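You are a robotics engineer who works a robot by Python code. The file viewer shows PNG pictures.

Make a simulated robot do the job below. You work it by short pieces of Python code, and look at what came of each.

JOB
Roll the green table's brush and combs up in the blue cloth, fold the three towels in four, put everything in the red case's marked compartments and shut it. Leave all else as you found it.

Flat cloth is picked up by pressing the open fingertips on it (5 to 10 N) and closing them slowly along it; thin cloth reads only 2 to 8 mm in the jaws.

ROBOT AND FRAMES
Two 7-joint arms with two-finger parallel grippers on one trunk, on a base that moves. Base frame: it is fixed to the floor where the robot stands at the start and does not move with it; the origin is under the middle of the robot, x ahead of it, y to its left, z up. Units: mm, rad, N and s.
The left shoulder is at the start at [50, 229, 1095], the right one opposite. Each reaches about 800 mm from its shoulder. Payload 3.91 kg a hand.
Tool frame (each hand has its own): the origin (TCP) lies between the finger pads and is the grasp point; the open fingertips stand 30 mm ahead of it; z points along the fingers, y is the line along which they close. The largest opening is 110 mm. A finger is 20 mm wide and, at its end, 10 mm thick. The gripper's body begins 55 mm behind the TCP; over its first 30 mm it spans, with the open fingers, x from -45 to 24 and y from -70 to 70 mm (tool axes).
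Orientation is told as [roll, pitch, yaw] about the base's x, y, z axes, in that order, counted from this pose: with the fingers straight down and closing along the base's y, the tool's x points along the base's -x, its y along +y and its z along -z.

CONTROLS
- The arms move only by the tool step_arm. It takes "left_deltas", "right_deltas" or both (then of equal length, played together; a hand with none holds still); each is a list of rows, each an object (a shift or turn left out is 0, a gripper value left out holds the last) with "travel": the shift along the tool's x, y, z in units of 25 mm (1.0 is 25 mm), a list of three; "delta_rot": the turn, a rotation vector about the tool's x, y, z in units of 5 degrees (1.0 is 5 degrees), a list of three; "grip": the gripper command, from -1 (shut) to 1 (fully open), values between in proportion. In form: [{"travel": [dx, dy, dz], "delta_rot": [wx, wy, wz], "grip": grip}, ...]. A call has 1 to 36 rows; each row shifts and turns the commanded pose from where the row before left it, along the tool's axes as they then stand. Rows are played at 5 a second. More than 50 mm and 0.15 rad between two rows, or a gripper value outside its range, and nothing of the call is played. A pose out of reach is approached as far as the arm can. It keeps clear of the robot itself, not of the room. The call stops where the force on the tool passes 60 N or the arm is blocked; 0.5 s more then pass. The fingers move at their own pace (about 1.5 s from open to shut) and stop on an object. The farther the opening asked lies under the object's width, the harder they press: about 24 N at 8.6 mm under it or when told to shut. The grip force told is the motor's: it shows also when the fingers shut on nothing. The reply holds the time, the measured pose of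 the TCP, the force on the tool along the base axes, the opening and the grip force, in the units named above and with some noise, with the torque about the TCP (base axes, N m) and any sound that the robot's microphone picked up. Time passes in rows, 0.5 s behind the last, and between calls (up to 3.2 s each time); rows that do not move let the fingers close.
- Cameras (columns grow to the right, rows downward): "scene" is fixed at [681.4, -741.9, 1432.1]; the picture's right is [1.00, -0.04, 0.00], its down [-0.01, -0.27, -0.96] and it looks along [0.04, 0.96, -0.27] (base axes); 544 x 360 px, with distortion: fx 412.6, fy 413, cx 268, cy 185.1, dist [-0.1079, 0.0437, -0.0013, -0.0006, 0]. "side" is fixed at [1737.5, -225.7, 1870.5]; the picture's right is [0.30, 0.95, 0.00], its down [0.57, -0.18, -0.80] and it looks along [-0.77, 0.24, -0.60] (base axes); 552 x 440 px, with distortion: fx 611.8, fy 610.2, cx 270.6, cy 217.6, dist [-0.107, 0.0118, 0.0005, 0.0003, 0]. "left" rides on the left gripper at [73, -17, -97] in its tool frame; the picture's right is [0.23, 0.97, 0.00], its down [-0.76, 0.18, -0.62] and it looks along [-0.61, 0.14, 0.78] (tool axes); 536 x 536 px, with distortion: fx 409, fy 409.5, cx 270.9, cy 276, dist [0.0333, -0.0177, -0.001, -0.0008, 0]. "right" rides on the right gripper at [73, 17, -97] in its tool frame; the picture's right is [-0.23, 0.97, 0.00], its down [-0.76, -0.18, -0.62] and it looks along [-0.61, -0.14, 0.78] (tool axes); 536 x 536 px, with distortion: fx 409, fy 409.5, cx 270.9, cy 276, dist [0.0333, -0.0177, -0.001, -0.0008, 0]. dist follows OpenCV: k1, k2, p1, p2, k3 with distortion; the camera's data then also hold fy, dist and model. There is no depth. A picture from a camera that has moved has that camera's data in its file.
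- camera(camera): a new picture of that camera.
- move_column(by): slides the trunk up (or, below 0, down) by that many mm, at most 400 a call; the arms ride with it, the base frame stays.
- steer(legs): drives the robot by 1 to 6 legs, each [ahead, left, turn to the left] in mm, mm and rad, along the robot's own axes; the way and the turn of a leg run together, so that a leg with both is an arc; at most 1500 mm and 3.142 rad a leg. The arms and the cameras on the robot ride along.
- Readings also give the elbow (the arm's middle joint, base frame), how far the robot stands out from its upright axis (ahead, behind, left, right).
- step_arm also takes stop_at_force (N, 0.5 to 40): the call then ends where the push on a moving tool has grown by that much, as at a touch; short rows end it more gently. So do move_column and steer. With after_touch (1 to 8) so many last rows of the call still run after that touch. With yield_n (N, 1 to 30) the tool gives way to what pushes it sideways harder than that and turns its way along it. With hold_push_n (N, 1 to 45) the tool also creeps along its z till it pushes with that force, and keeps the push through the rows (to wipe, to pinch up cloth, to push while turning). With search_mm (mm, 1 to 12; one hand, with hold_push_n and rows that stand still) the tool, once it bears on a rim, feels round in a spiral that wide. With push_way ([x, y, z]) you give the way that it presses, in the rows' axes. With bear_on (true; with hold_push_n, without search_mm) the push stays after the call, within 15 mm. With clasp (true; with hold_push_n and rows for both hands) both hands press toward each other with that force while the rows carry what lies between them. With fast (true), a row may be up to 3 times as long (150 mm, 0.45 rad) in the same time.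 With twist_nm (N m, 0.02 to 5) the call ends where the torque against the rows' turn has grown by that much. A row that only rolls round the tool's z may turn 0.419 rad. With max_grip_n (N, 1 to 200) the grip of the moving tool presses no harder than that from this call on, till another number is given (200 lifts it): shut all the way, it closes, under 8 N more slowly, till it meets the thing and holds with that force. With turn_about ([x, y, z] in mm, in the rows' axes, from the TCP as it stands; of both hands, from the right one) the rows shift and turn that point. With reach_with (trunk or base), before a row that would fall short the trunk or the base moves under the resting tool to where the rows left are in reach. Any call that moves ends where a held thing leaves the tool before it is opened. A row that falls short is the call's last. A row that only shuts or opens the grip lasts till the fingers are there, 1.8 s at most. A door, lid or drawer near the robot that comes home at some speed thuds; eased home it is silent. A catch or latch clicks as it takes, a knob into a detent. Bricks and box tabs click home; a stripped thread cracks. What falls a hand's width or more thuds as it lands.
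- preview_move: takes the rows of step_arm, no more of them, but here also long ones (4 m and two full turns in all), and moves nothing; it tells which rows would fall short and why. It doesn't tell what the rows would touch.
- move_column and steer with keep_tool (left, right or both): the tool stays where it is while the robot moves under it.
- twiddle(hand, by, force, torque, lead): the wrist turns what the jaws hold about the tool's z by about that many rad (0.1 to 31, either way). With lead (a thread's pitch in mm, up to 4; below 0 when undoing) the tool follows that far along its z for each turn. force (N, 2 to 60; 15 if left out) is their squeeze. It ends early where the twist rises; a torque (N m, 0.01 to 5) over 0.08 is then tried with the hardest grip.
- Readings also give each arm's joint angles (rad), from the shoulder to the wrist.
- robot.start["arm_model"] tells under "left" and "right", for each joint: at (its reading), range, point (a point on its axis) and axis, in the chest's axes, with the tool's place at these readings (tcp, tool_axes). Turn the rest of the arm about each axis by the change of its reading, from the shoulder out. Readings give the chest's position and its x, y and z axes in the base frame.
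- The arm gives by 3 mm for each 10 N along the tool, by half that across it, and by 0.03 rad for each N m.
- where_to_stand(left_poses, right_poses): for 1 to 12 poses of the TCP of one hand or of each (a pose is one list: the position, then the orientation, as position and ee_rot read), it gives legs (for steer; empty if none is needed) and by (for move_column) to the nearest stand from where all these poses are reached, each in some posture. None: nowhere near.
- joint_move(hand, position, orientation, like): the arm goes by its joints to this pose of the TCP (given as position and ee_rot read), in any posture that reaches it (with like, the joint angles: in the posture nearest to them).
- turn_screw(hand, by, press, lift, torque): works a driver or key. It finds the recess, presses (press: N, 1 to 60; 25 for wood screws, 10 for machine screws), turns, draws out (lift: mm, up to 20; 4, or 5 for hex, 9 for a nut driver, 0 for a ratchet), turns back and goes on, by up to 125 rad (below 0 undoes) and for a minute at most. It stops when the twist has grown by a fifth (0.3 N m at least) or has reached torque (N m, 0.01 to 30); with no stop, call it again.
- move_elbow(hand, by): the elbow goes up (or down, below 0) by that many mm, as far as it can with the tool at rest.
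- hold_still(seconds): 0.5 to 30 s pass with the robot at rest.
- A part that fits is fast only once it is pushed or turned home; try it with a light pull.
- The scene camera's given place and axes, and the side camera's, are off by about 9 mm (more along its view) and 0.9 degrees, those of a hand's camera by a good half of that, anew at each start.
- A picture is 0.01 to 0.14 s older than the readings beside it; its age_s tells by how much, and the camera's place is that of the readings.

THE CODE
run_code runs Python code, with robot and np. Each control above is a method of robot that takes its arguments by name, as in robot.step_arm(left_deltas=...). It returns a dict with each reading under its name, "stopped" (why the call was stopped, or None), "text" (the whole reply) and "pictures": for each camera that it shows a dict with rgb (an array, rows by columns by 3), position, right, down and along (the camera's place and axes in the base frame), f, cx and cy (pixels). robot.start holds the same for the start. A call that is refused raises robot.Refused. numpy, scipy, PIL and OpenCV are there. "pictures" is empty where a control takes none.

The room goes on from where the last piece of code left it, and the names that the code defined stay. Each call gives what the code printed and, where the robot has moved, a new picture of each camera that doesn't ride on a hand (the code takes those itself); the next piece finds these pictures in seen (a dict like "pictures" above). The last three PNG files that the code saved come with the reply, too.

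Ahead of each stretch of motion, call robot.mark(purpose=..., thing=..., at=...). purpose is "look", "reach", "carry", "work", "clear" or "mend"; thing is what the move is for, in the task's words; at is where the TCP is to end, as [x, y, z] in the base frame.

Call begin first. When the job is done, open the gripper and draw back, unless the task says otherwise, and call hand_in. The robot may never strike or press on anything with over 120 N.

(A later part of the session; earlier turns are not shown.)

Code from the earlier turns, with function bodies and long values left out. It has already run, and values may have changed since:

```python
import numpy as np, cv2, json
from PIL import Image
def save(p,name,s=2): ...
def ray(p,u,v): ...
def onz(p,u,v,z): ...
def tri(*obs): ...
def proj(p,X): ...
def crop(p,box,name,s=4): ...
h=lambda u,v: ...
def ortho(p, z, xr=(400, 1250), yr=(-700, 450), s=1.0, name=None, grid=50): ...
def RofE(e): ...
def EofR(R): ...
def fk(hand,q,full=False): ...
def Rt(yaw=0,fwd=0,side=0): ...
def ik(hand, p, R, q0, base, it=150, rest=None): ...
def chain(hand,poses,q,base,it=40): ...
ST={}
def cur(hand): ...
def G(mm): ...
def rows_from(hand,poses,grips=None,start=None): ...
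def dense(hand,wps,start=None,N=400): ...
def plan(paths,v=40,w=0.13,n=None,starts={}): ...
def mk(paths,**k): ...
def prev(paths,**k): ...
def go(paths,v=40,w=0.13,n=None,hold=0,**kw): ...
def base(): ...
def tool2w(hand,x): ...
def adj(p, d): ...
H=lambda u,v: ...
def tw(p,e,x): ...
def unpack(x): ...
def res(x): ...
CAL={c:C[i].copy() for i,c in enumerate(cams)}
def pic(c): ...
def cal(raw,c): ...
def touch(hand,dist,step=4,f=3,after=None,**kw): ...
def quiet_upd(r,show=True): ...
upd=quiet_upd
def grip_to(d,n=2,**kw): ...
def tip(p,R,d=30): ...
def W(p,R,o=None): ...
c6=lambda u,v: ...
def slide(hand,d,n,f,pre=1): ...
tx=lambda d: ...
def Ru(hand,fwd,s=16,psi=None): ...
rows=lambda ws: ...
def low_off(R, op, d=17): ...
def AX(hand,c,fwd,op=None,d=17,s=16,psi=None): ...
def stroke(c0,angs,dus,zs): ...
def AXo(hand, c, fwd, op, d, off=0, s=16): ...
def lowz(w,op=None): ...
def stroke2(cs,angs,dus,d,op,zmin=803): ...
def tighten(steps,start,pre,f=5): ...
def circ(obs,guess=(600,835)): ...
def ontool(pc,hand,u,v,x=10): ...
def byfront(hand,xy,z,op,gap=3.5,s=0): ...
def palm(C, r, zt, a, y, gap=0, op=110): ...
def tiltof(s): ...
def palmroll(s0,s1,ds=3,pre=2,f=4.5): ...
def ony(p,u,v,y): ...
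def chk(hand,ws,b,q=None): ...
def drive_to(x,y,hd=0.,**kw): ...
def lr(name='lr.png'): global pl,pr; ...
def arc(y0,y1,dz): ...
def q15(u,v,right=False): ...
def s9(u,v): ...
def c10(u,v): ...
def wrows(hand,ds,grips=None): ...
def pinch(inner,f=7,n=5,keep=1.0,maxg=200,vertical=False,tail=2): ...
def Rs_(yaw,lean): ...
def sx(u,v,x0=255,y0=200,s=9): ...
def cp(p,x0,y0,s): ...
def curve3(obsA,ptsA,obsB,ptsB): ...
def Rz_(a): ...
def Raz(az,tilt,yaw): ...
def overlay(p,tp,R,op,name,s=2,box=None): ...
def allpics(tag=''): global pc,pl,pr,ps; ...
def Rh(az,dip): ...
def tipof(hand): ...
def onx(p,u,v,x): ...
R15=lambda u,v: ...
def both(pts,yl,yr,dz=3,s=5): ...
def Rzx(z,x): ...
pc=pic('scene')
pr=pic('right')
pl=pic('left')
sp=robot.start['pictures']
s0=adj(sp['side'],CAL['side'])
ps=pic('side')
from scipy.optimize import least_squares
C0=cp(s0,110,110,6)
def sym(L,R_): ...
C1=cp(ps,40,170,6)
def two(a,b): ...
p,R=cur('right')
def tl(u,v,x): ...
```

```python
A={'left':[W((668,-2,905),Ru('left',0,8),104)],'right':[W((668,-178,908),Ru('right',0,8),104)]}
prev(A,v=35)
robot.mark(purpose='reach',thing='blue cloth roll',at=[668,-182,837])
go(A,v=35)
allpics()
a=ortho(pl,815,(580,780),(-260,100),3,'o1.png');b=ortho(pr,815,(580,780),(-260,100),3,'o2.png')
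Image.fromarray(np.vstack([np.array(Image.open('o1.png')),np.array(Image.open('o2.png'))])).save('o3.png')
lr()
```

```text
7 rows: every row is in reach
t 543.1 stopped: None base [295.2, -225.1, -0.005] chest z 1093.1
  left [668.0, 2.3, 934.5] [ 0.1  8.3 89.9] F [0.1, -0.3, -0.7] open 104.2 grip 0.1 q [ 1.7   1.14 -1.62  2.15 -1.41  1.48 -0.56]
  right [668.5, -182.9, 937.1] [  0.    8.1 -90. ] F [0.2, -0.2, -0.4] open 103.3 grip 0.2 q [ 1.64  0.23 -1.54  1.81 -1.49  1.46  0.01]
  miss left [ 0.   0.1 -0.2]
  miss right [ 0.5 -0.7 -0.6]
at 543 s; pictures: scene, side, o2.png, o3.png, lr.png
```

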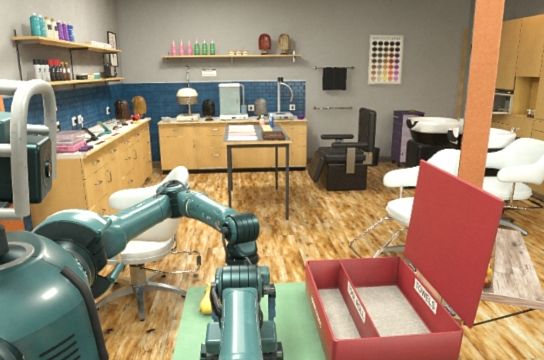

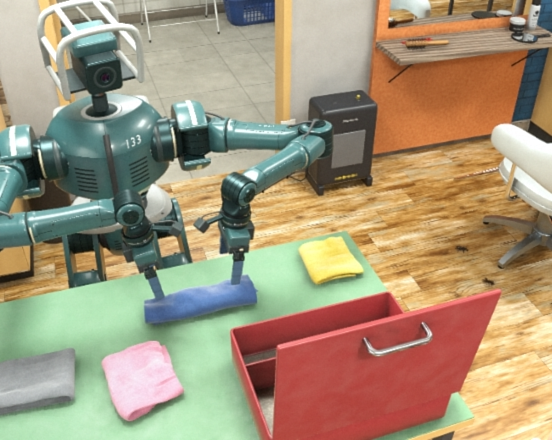

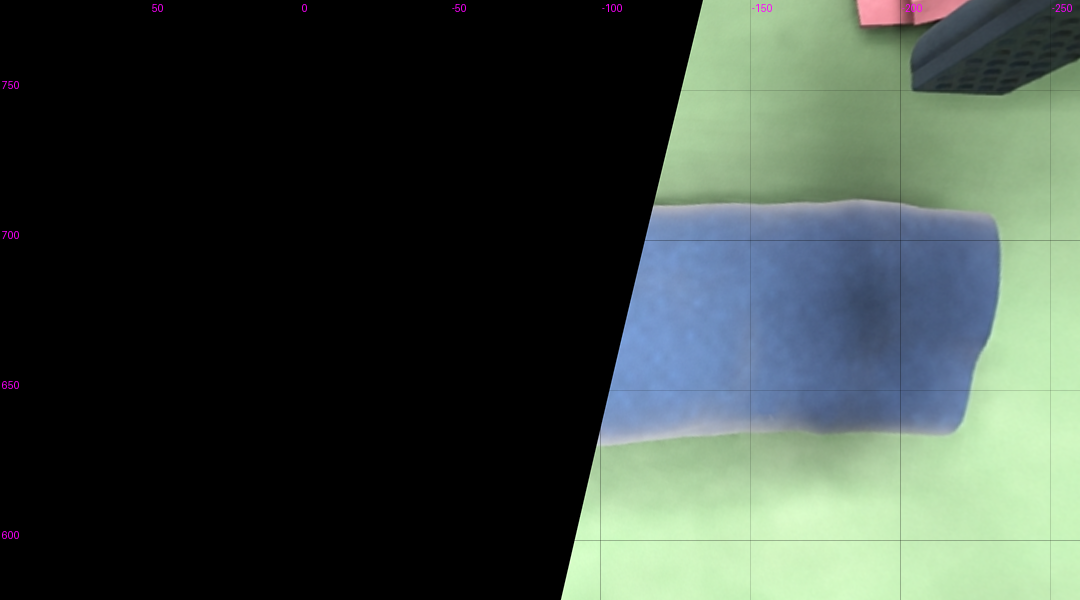

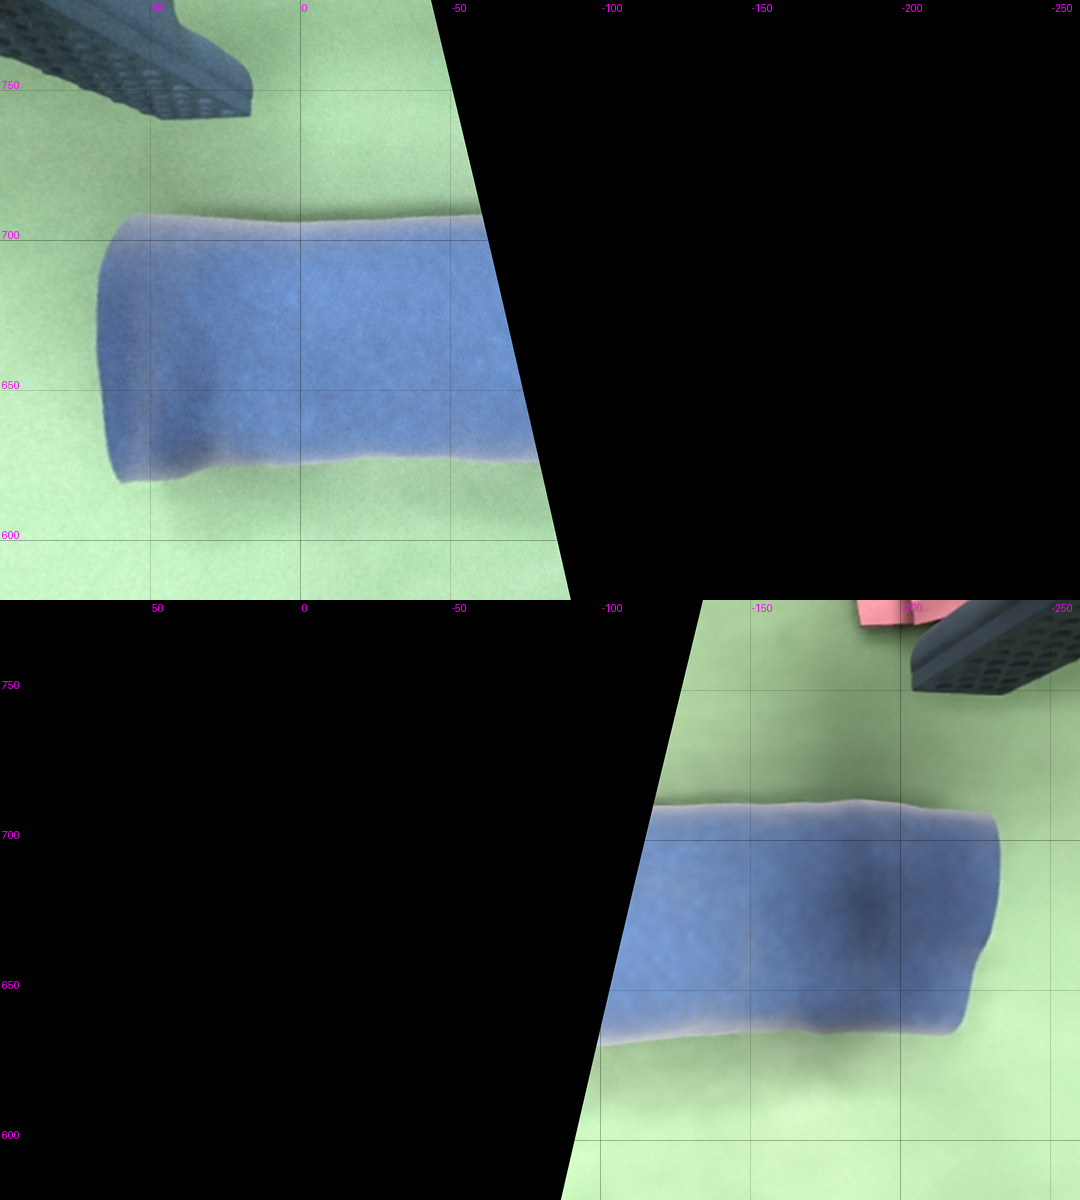

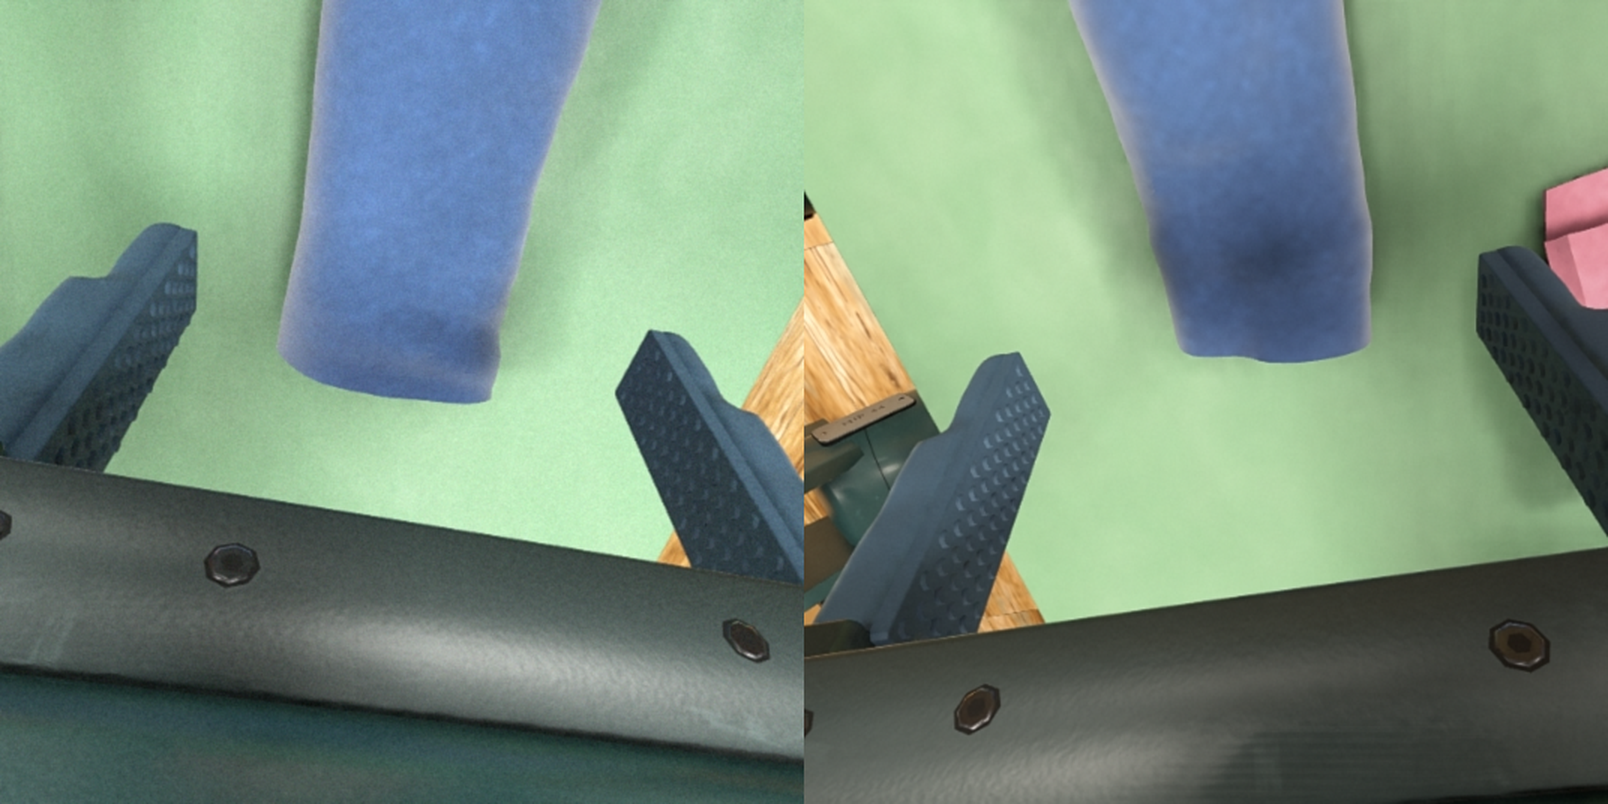

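```python
A={'left':[W((667,-6,840),Ru('left',0,8),104),W((667,-6,805),Ru('left',0,8),104)],'right':[W((674,-178,842),Ru('right',0,8),104),W((674,-178,807.5),Ru('right',0,8),104)]}
go(A,v=18)
rows=[{'grip':G(w)} for w in (90,76,62,50,0)]+[{}]
upd(robot.step_arm(left_deltas=rows,right_deltas=rows,max_grip_n=14))
print(tipof('left'),tipof('right'))
lr();ps=pic('side');crop(ps,(120,230,290,350),'c1.png',7)
```

```text
t 544.9 stopped: None base [295.2, -225.0, -0.005] chest z 1094.6
  left [666.8, -1.8, 834.2] [ 0.1  7.7 90.3] F [0.0, -0.3, -0.4] open 104.2 grip 0.1 q [ 1.51  1.1  -1.75  2.13 -1.65  1.27 -0.54]
  right [674.5, -181.6, 837.2] [ -0.1   8.  -89.9] F [0.0, -0.2, -0.3] open 103.3 grip 0.0 q [ 1.48  0.22 -1.69  1.76 -1.68  1.31 -0.01]
  miss left [-0.2  0.  -0.5]
  miss right [ 0.5  0.6 -0. ]
t 549.2 stopped: None base [295.2, -225.0, -0.005] chest z 1094.6
  left [666.7, -2.0, 835.0] [ 0.1  7.9 90.1] F [0.5, -1.2, 1.6] open 47.9 grip 13.4 q [ 1.51  1.1  -1.75  2.13 -1.65  1.27 -0.54]
  right [674.0, -181.8, 837.6] [  0.2   8.1 -89.9] F [0.5, 0.5, 0.8] open 26.6 grip 12.3 q [ 1.48  0.22 -1.69  1.77 -1.69  1.31 -0.01]
  extra {'left_mean force': [-0.15, -0.4, 0.34], 'right_mean force': [0.07, -0.17, -0.03]}
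[666.64909444  -6.12698609 805.28526637] [ 674.0823731  -177.5541663   807.90208575]
at 549 s; pictures: scene, side, lr.png, c1.png
```

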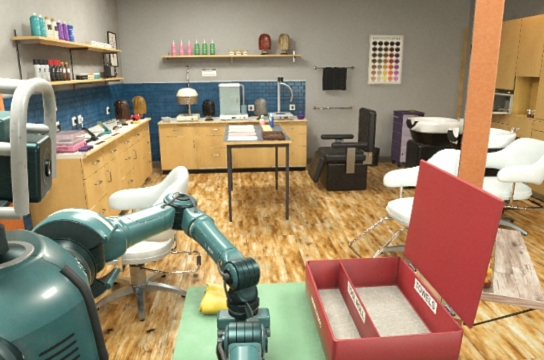

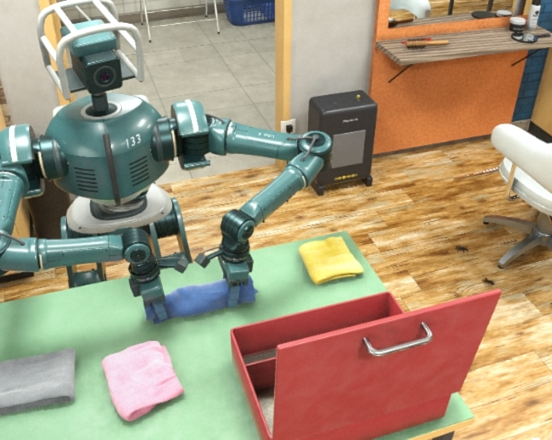

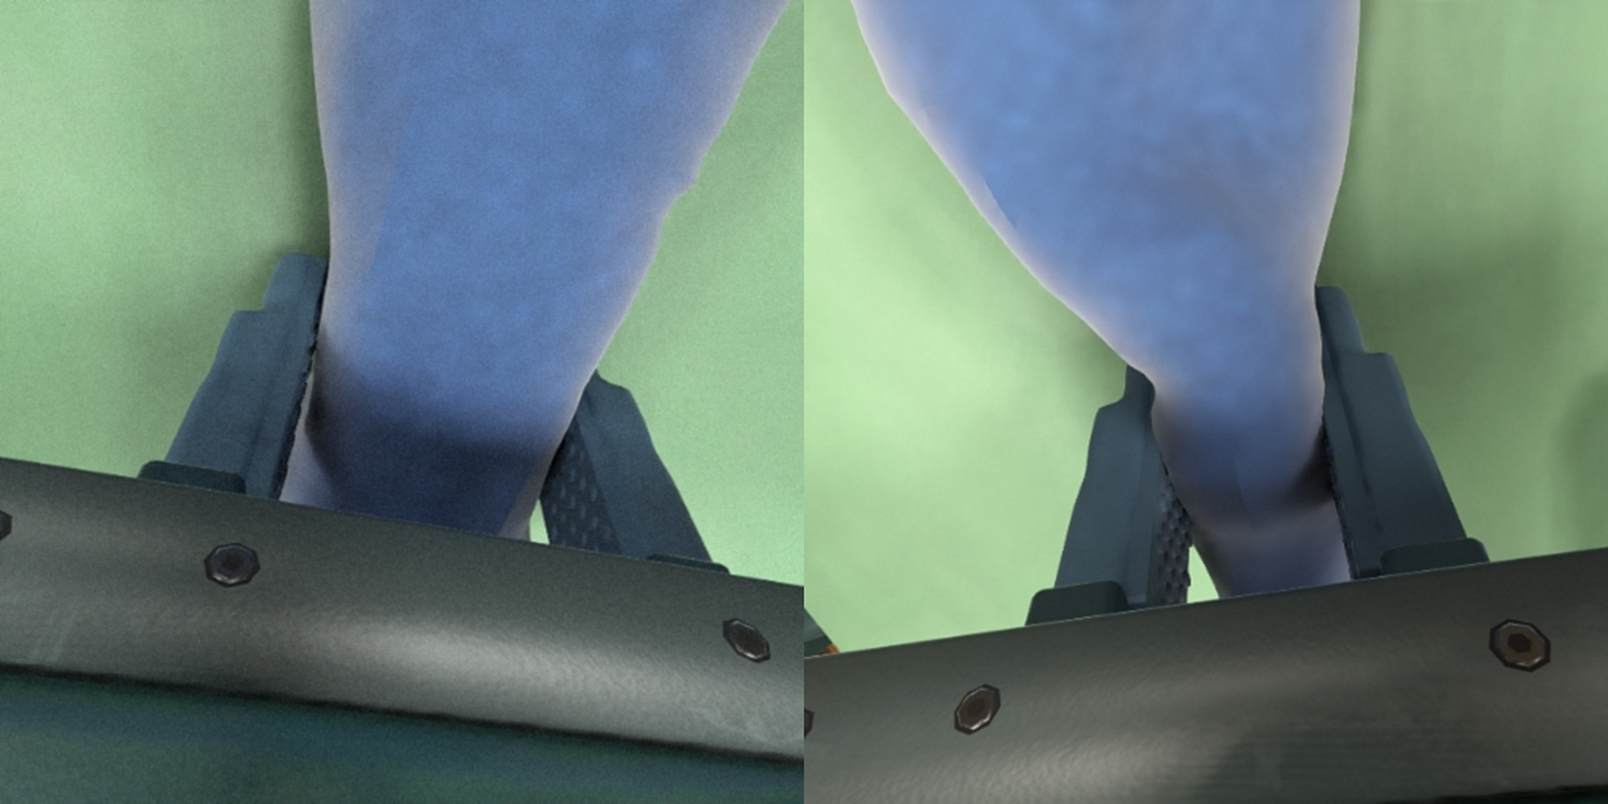

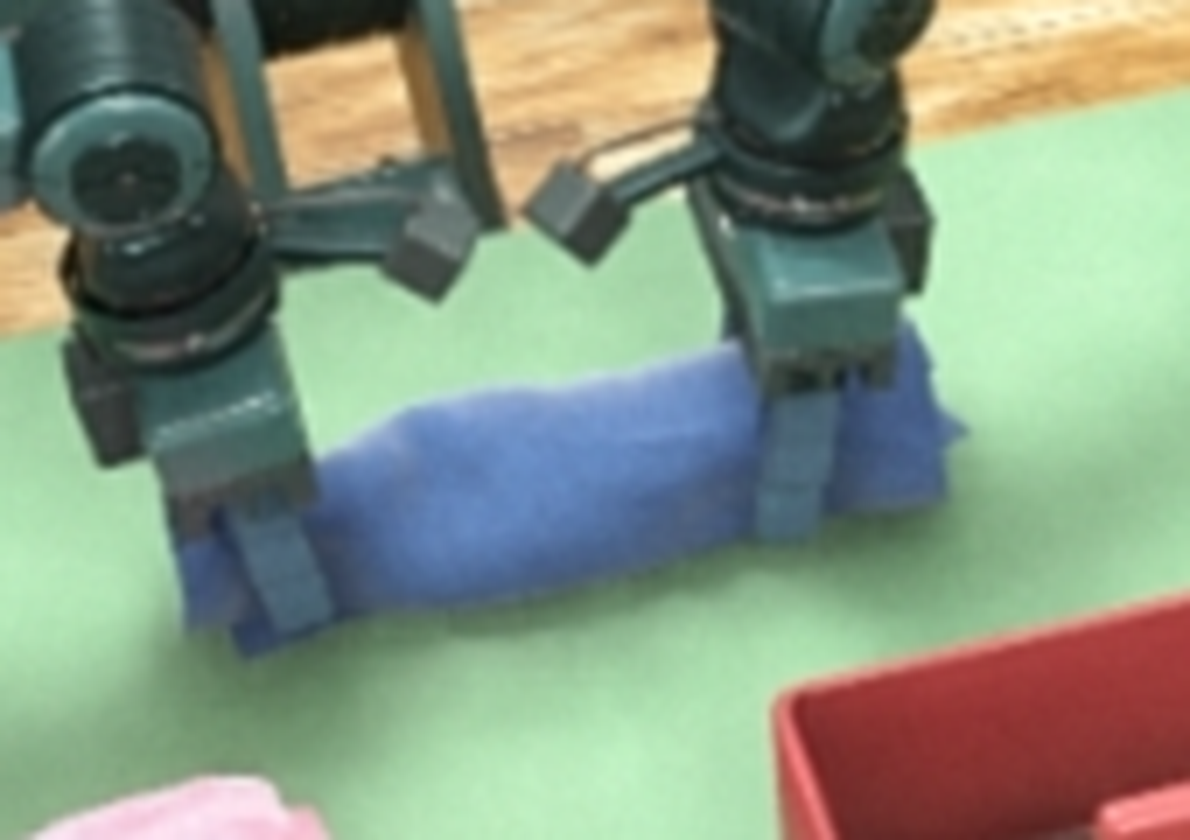

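```python
A={'left':[W((667,-6,850),Ru('left',0,8)),W((705,-6,985),Ru('left',0,8))],'right':[W((672,-178,852.5),Ru('right',0,8)),W((705,-178,987.5),Ru('right',0,8))]}
robot.mark(purpose='carry',thing='blue cloth roll',at=[897,45,864])
go(A,v=16)
allpics();crop(ps,(120,190,290,330),'c1.png',7)
```

```text
t 552.4 stopped: None base [295.2, -225.0, -0.005] chest z 1094.1
  left [704.0, -1.9, 1014.5] [ 0.   8.  89.6] F [-2.0, -2.7, -1.2] open 47.3 grip 12.2 q [ 1.85  1.02 -1.55  1.95 -1.26  1.64 -0.61]
  right [705.7, -181.7, 1017.8] [  0.2   8.  -90.3] F [2.3, 1.9, -0.8] open 26.6 grip 12.2 q [ 1.76  0.2  -1.44  1.61 -1.36  1.59 -0.12]
  miss left [-1.  -0.1 -0.2]
  miss right [0.7 0.5 0.6]
at 553 s; pictures: scene, side, lr.png, fx.png, c1.png
```

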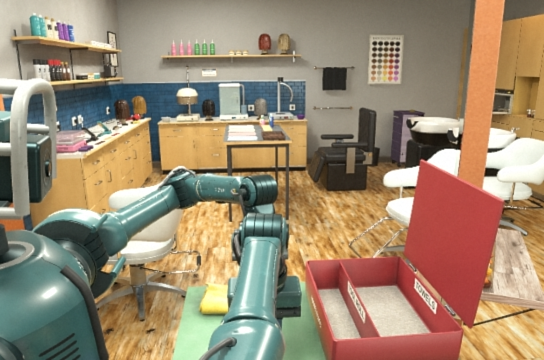

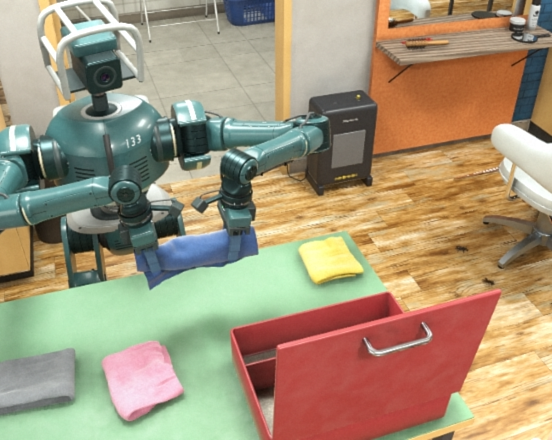

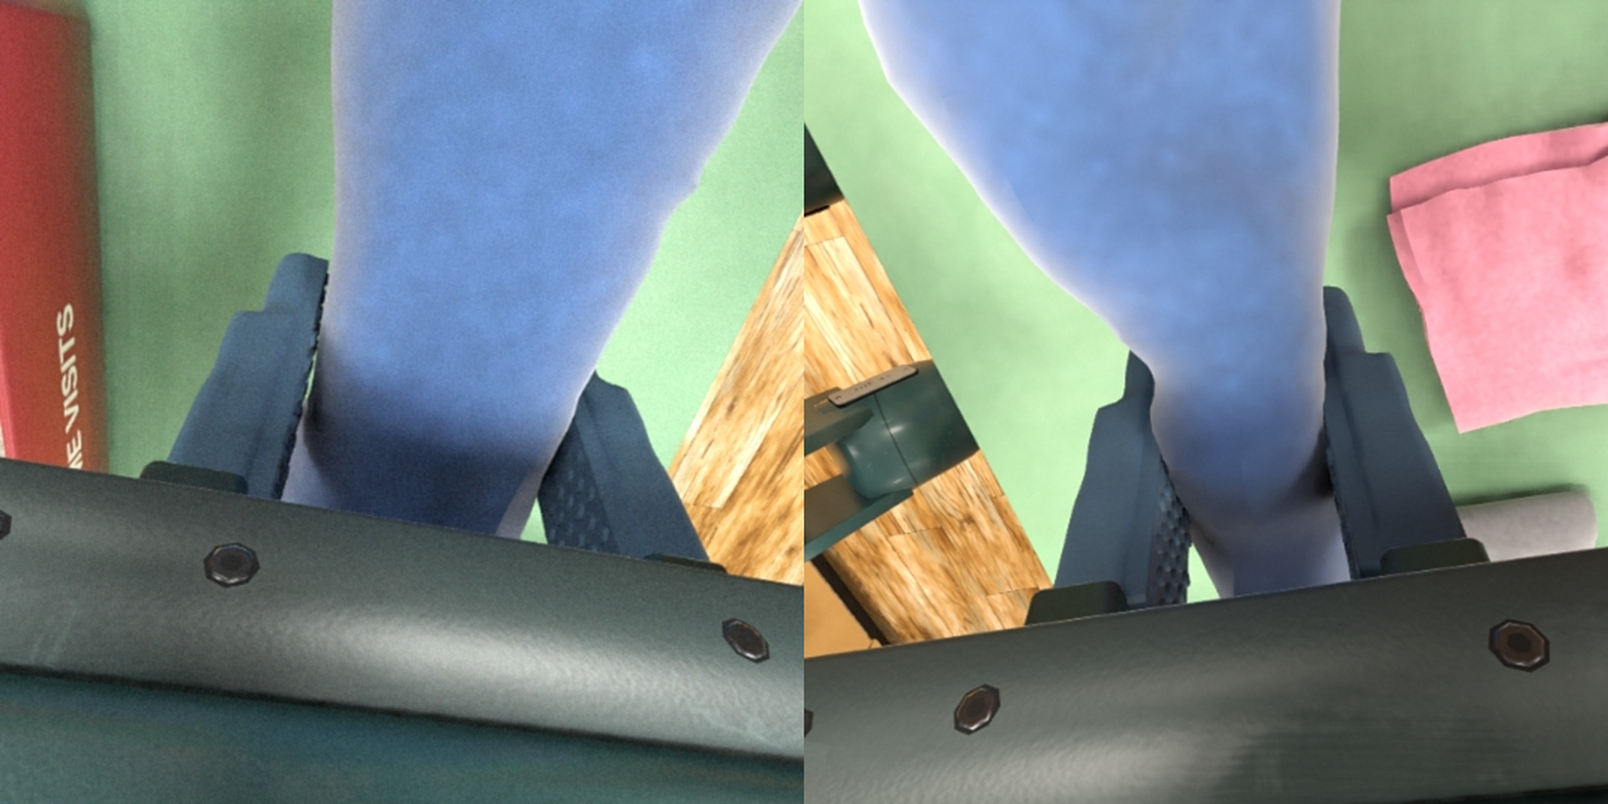

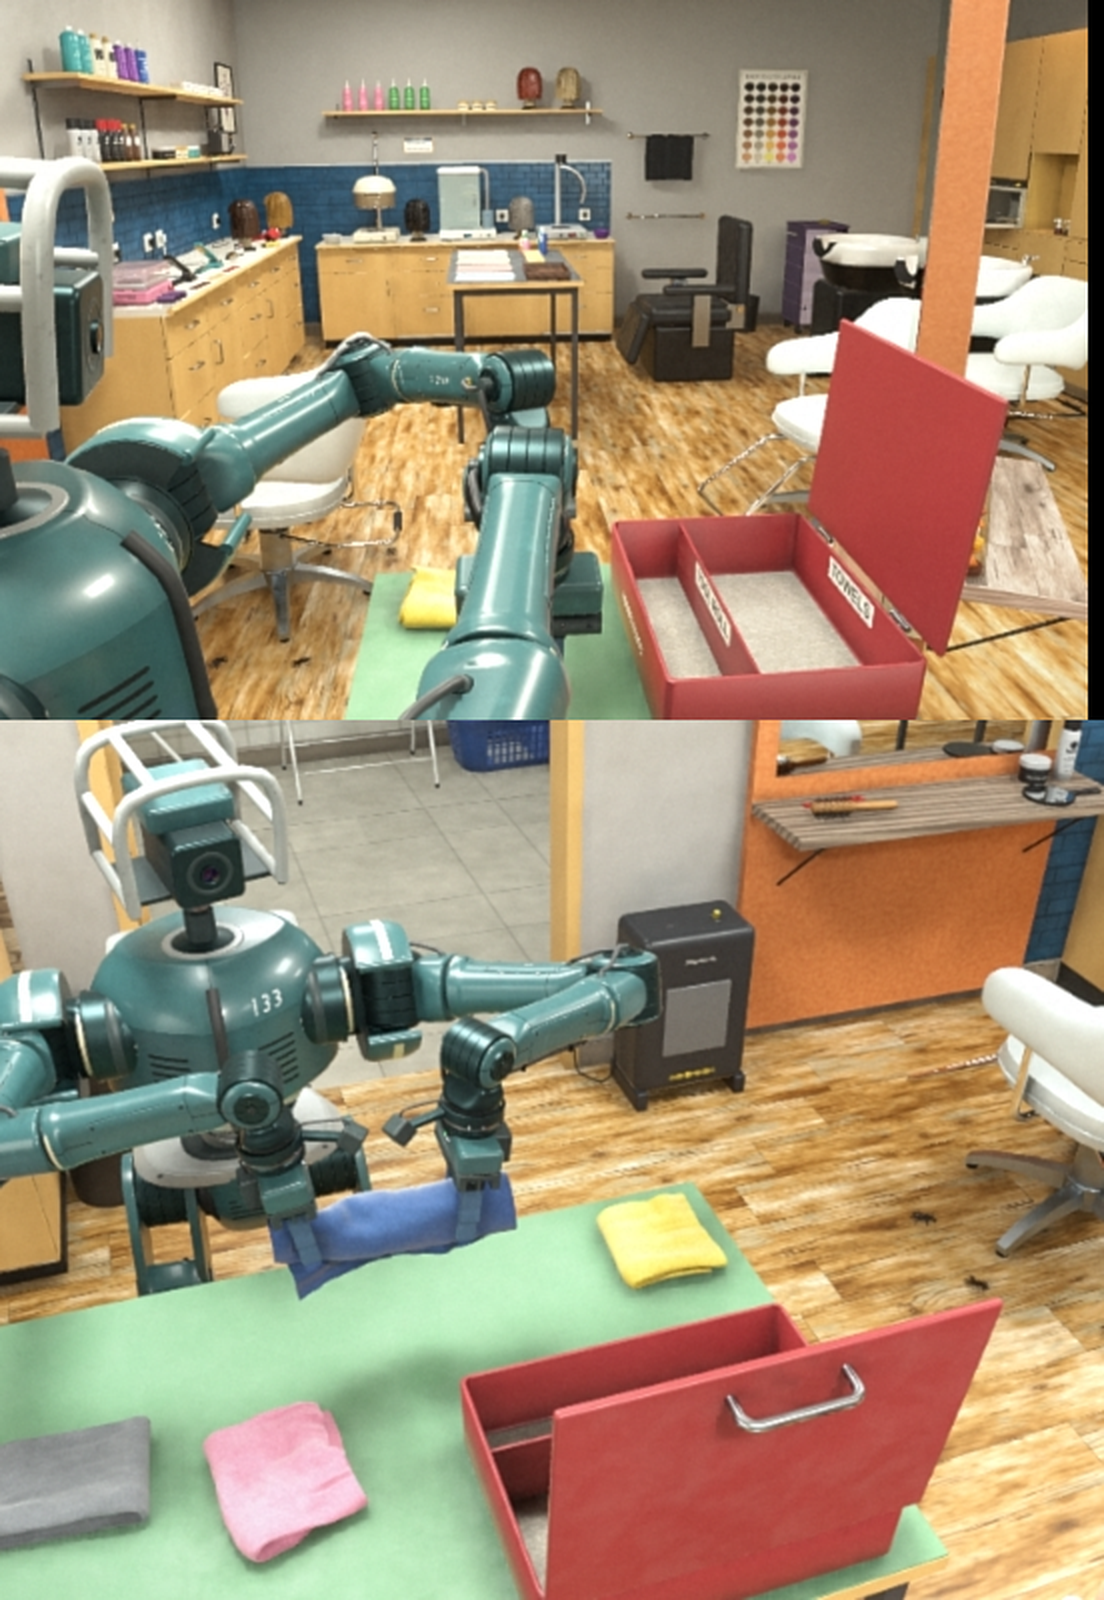

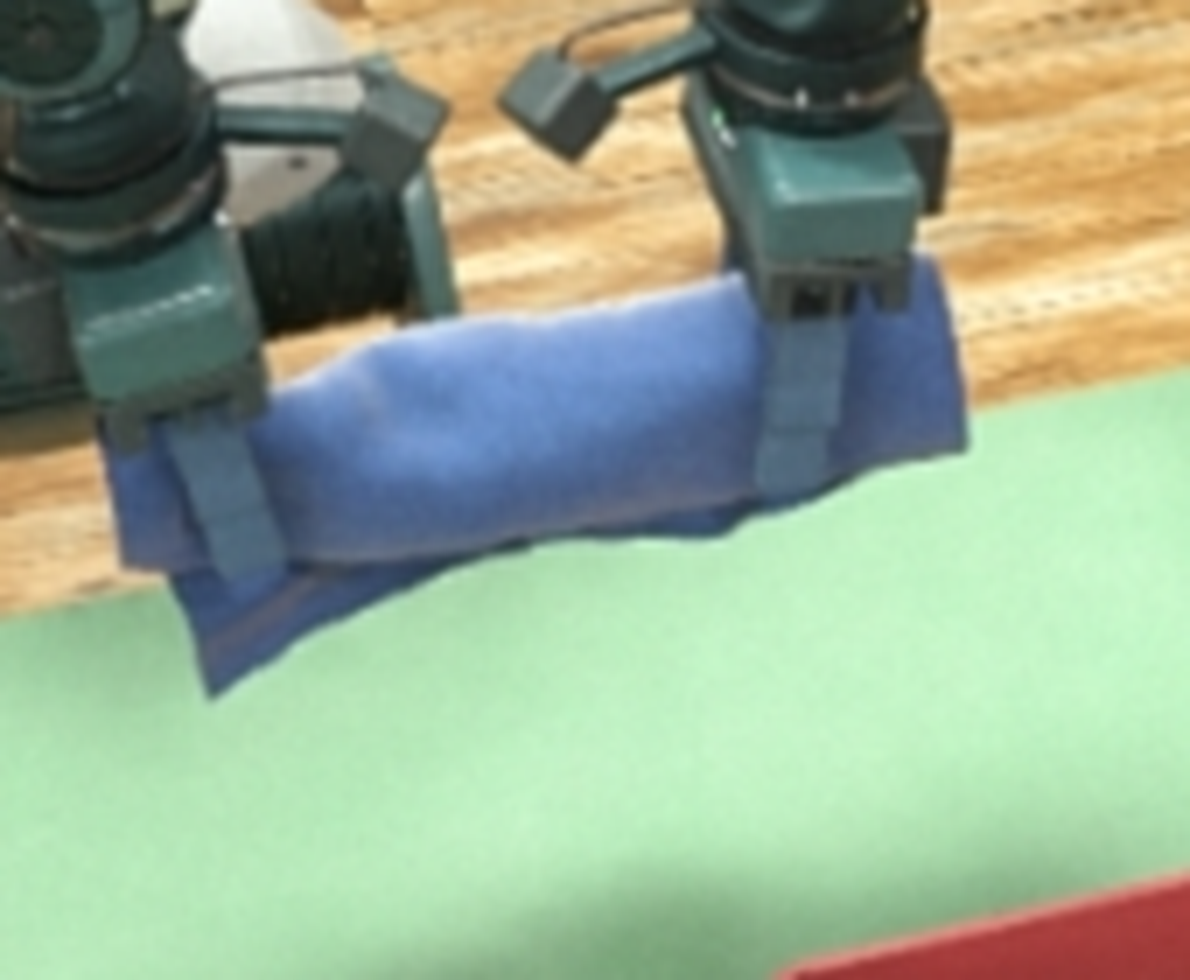

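```python
C=cp(ps,120,190,7)
print([onx(*C(212,697),x).round() for x in(680,700,720)],[onx(*C(720,535),x).round() for x in(670,690)])
drive_to(300,45,0.)
print(tipof('left'),tipof('right'))
d=tipof('left')-tipof('right');print(d)
A={'left':[W((896,214,983),Ru('left',0,8))],'right':[W((900,42,985.5),Ru('right',0,8))]}
prev(A,v=22)
```

```text
[array([ 680., -197.,  896.]), array([ 700., -197.,  914.]), array([ 720., -198.,  933.])] [array([670., -22., 912.]), array([690., -25., 930.])]
t 562.5 stopped: None base [303.2, 43.8, 0.004] chest z 1094.2
  left [706.6, 274.1, 1014.2] [-0.1  7.9 90.1] F [-2.1, -1.7, -1.2] open 46.5 grip 12.7 q [ 1.85  1.02 -1.55  1.95 -1.26  1.64 -0.61]
  right [708.7, 94.4, 1017.4] [  0.2   8.  -89.9] F [1.9, 1.1, -0.9] open 26.3 grip 12.3 q [ 1.76  0.2  -1.44  1.61 -1.36  1.59 -0.12]
[706.66909407 269.97327835 984.48526637] [708.8124796   98.58646875 987.69375777]
[ -2.14338553 171.38680959  -3.20849139]
11 rows: every row is in reach
at 563 s; pictures: scene, side
```

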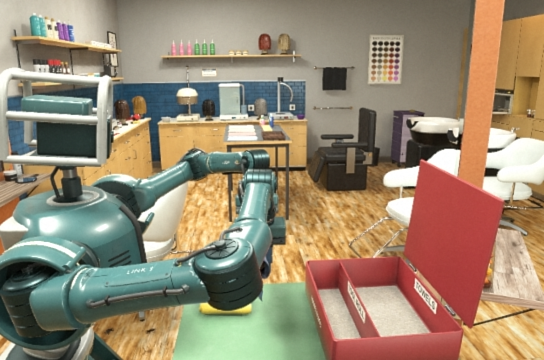

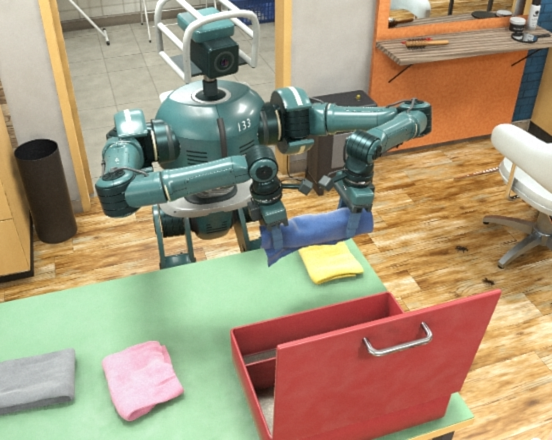

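```python
A={'left':[W((800,236,1003),Ru('left',3,8)),W((900,214,1000),Ru('left',6,8))],'right':[W((803,64.5,1006),Ru('right',3,8)),W((904,42.5,1003),Ru('right',6,8))]}
prev(A,v=22)
go(A,v=22)
allpics()
a=ortho(pl,902,(810,1000),(120,380),3,'o1.png');b=ortho(pr,902,(810,1000),(-120,140),3,'o2.png')
Image.fromarray(np.hstack([np.array(Image.open('o1.png')),np.array(Image.open('o2.png'))])).save('o3.png')
lr();crop(pc,(270,170,430,360),'c1.png',6)
```

```text
11 rows: every row is in reach
t 566.0 stopped: None base [303.2, 43.7, 0.004] chest z 1093.8
  left [896.8, 219.2, 1029.2] [-6.1  8.  89.3] F [0.4, 1.9, -1.4] open 46.2 grip 12.4 q [ 1.8   0.47 -1.57  1.08 -1.39  1.59 -0.95]
  right [901.0, 37.6, 1031.8] [  6.2   7.9 -89.2] F [-0.5, -2.3, -0.8] open 26.0 grip 13.5 q [ 1.76  0.05 -1.48  0.79 -1.48  1.61 -0.81]
  miss left [-0.1  1.  -0.3]
  miss right [ 0.1 -0.7 -0.7]
at 566 s; pictures: scene, side, o3.png, lr.png, c1.png
```

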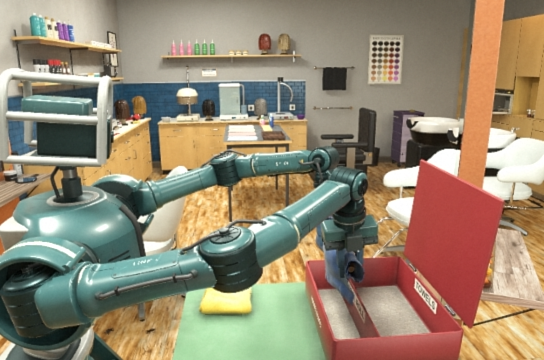

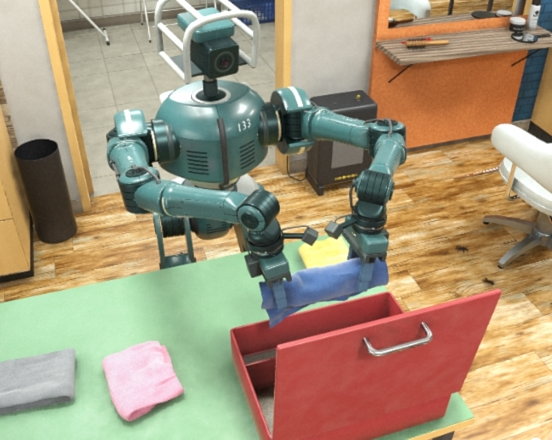

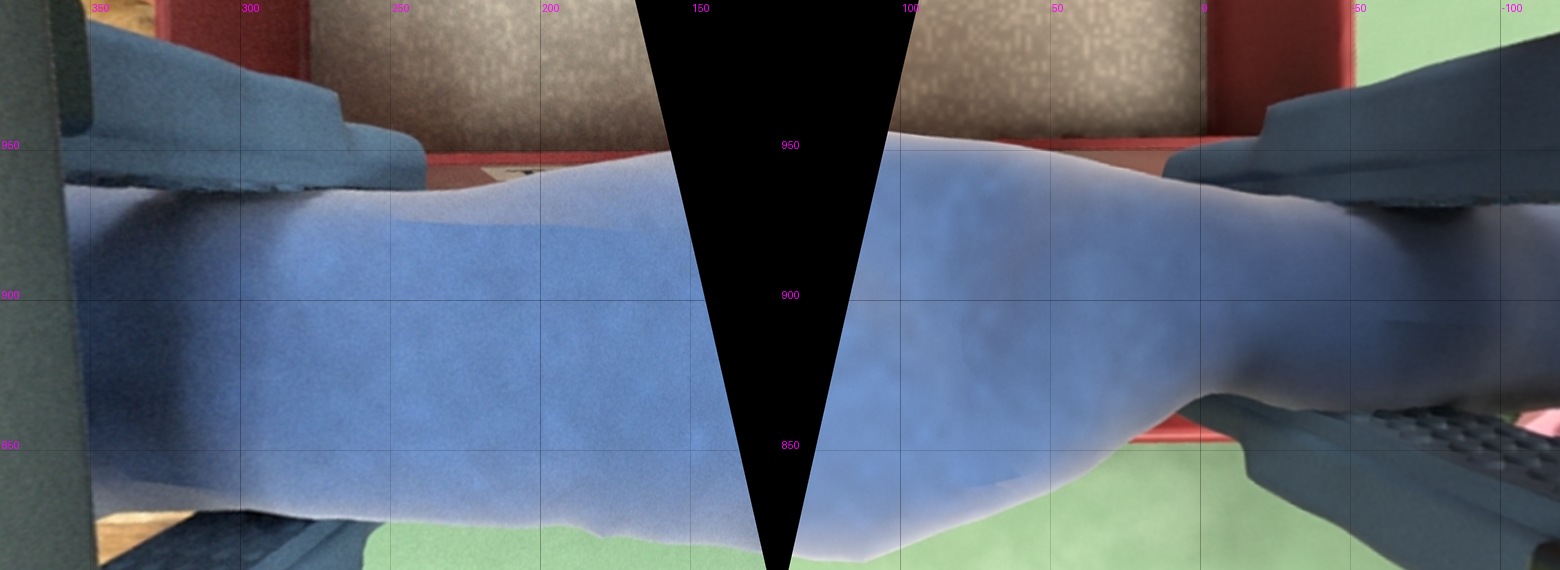

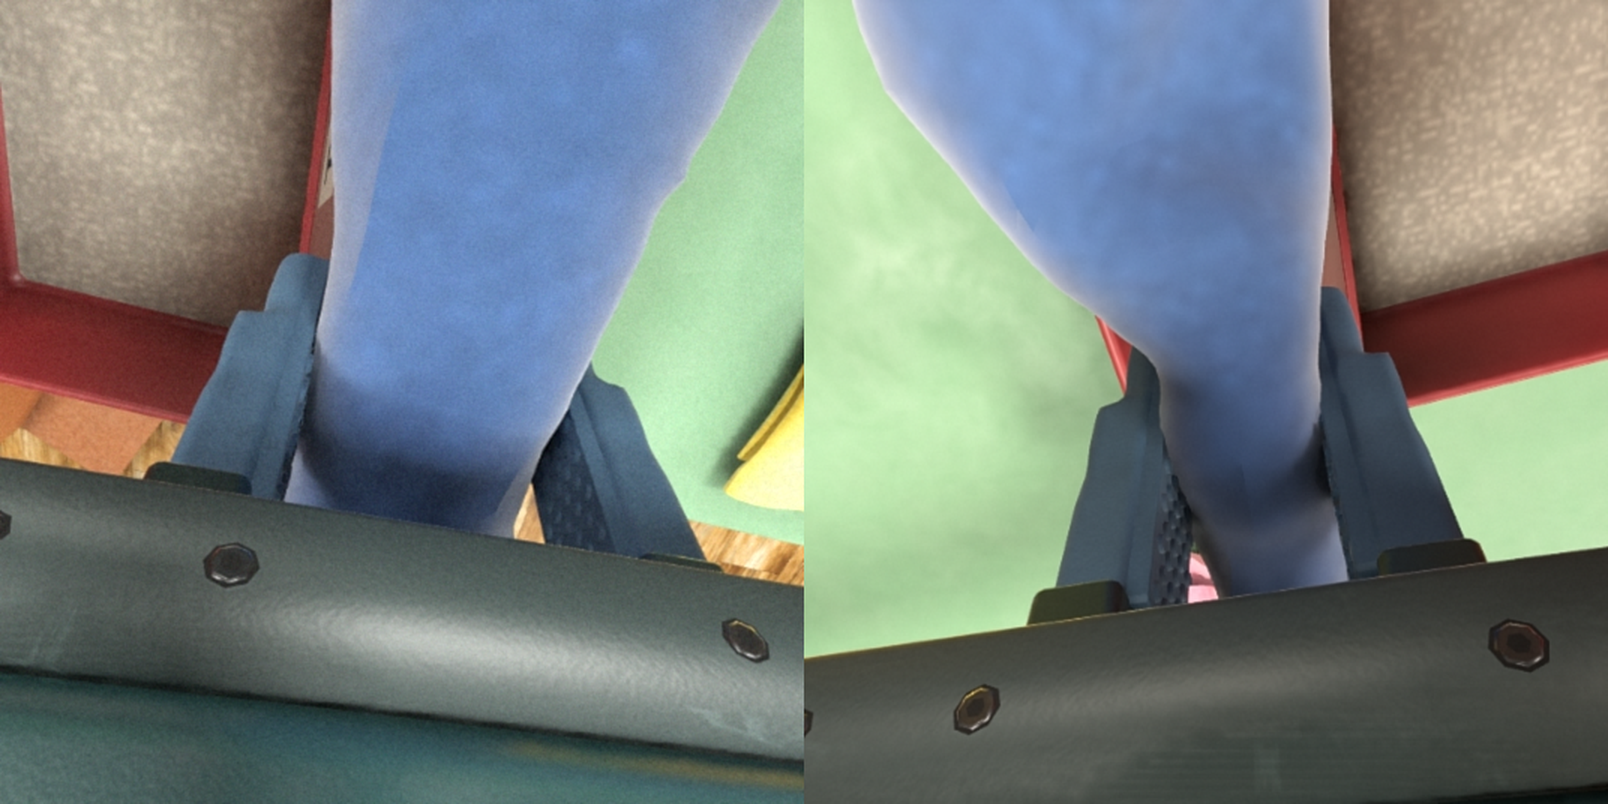

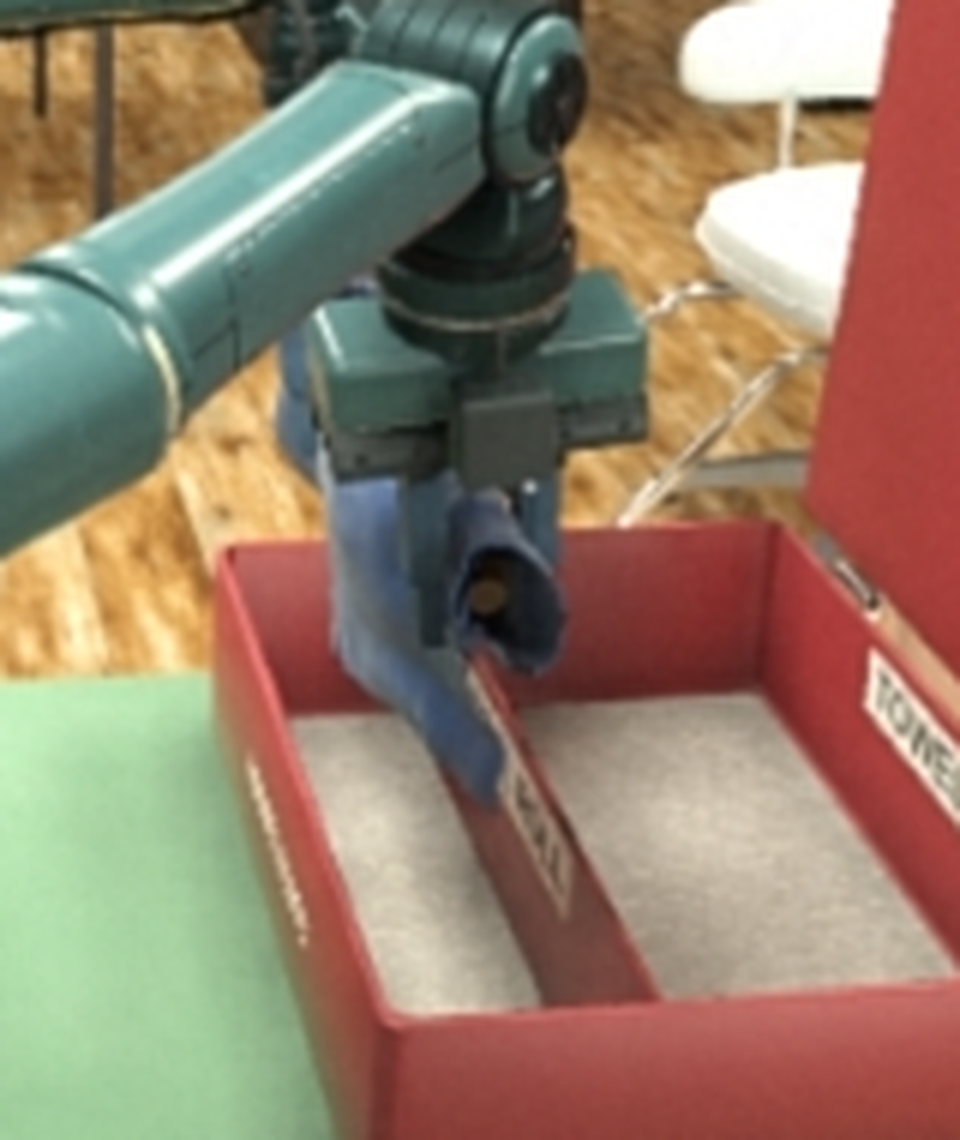

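```python
A={'left':[W((902,214,925),Ru('left',5,8)),W((901,214,885),Ru('left',3,8))],'right':[W((906,43,928),Ru('right',5,8)),W((905,43,888),Ru('right',3,8))]}
go(A,v=18)
A={'left':[W((899.5,214,829),Ru('left',0,8))],'right':[W((903.5,43,832),Ru('right',0,8))]}
go(A,v=5,stop_at_force=7)
allpics();crop(pc,(270,200,430,360),'c1.png',6)
```

```text
t 568.2 stopped: None base [303.2, 43.8, 0.004] chest z 1093.8
  left [898.8, 218.9, 914.2] [-3.4  7.8 89.6] F [0.2, 2.6, -1.2] open 46.2 grip 12.2 q [ 1.61  0.48 -1.62  1.1  -1.45  1.44 -0.96]
  right [902.6, 38.5, 918.6] [  3.1   7.8 -89.8] F [0.1, -3.4, -0.7] open 26.0 grip 13.7 q [ 1.58  0.06 -1.54  0.82 -1.52  1.47 -0.81]
  miss left [-0.6  0.7 -0.5]
  miss right [-0.8 -0.3  0.9]
t 571.3 stopped: None base [303.2, 43.8, 0.004] chest z 1093.8
  left [899.7, 218.1, 860.0] [ 0.   8.3 90. ] F [-0.3, 2.7, -0.9] open 46.2 grip 12.0 q [ 1.52  0.43 -1.63  1.   -1.44  1.4  -1.02]
  right [904.1, 38.9, 861.2] [ -0.2   8.2 -89.9] F [0.3, -3.2, -0.8] open 26.0 grip 13.8 q [ 1.48  0.   -1.55  0.68 -1.52  1.43 -0.9 ]
  miss left [ 0.2 -0.1  1.3]
  miss right [ 0.6  0.1 -0.5]
at 571 s; pictures: scene, side, lr.png, fx.png, c1.png
```

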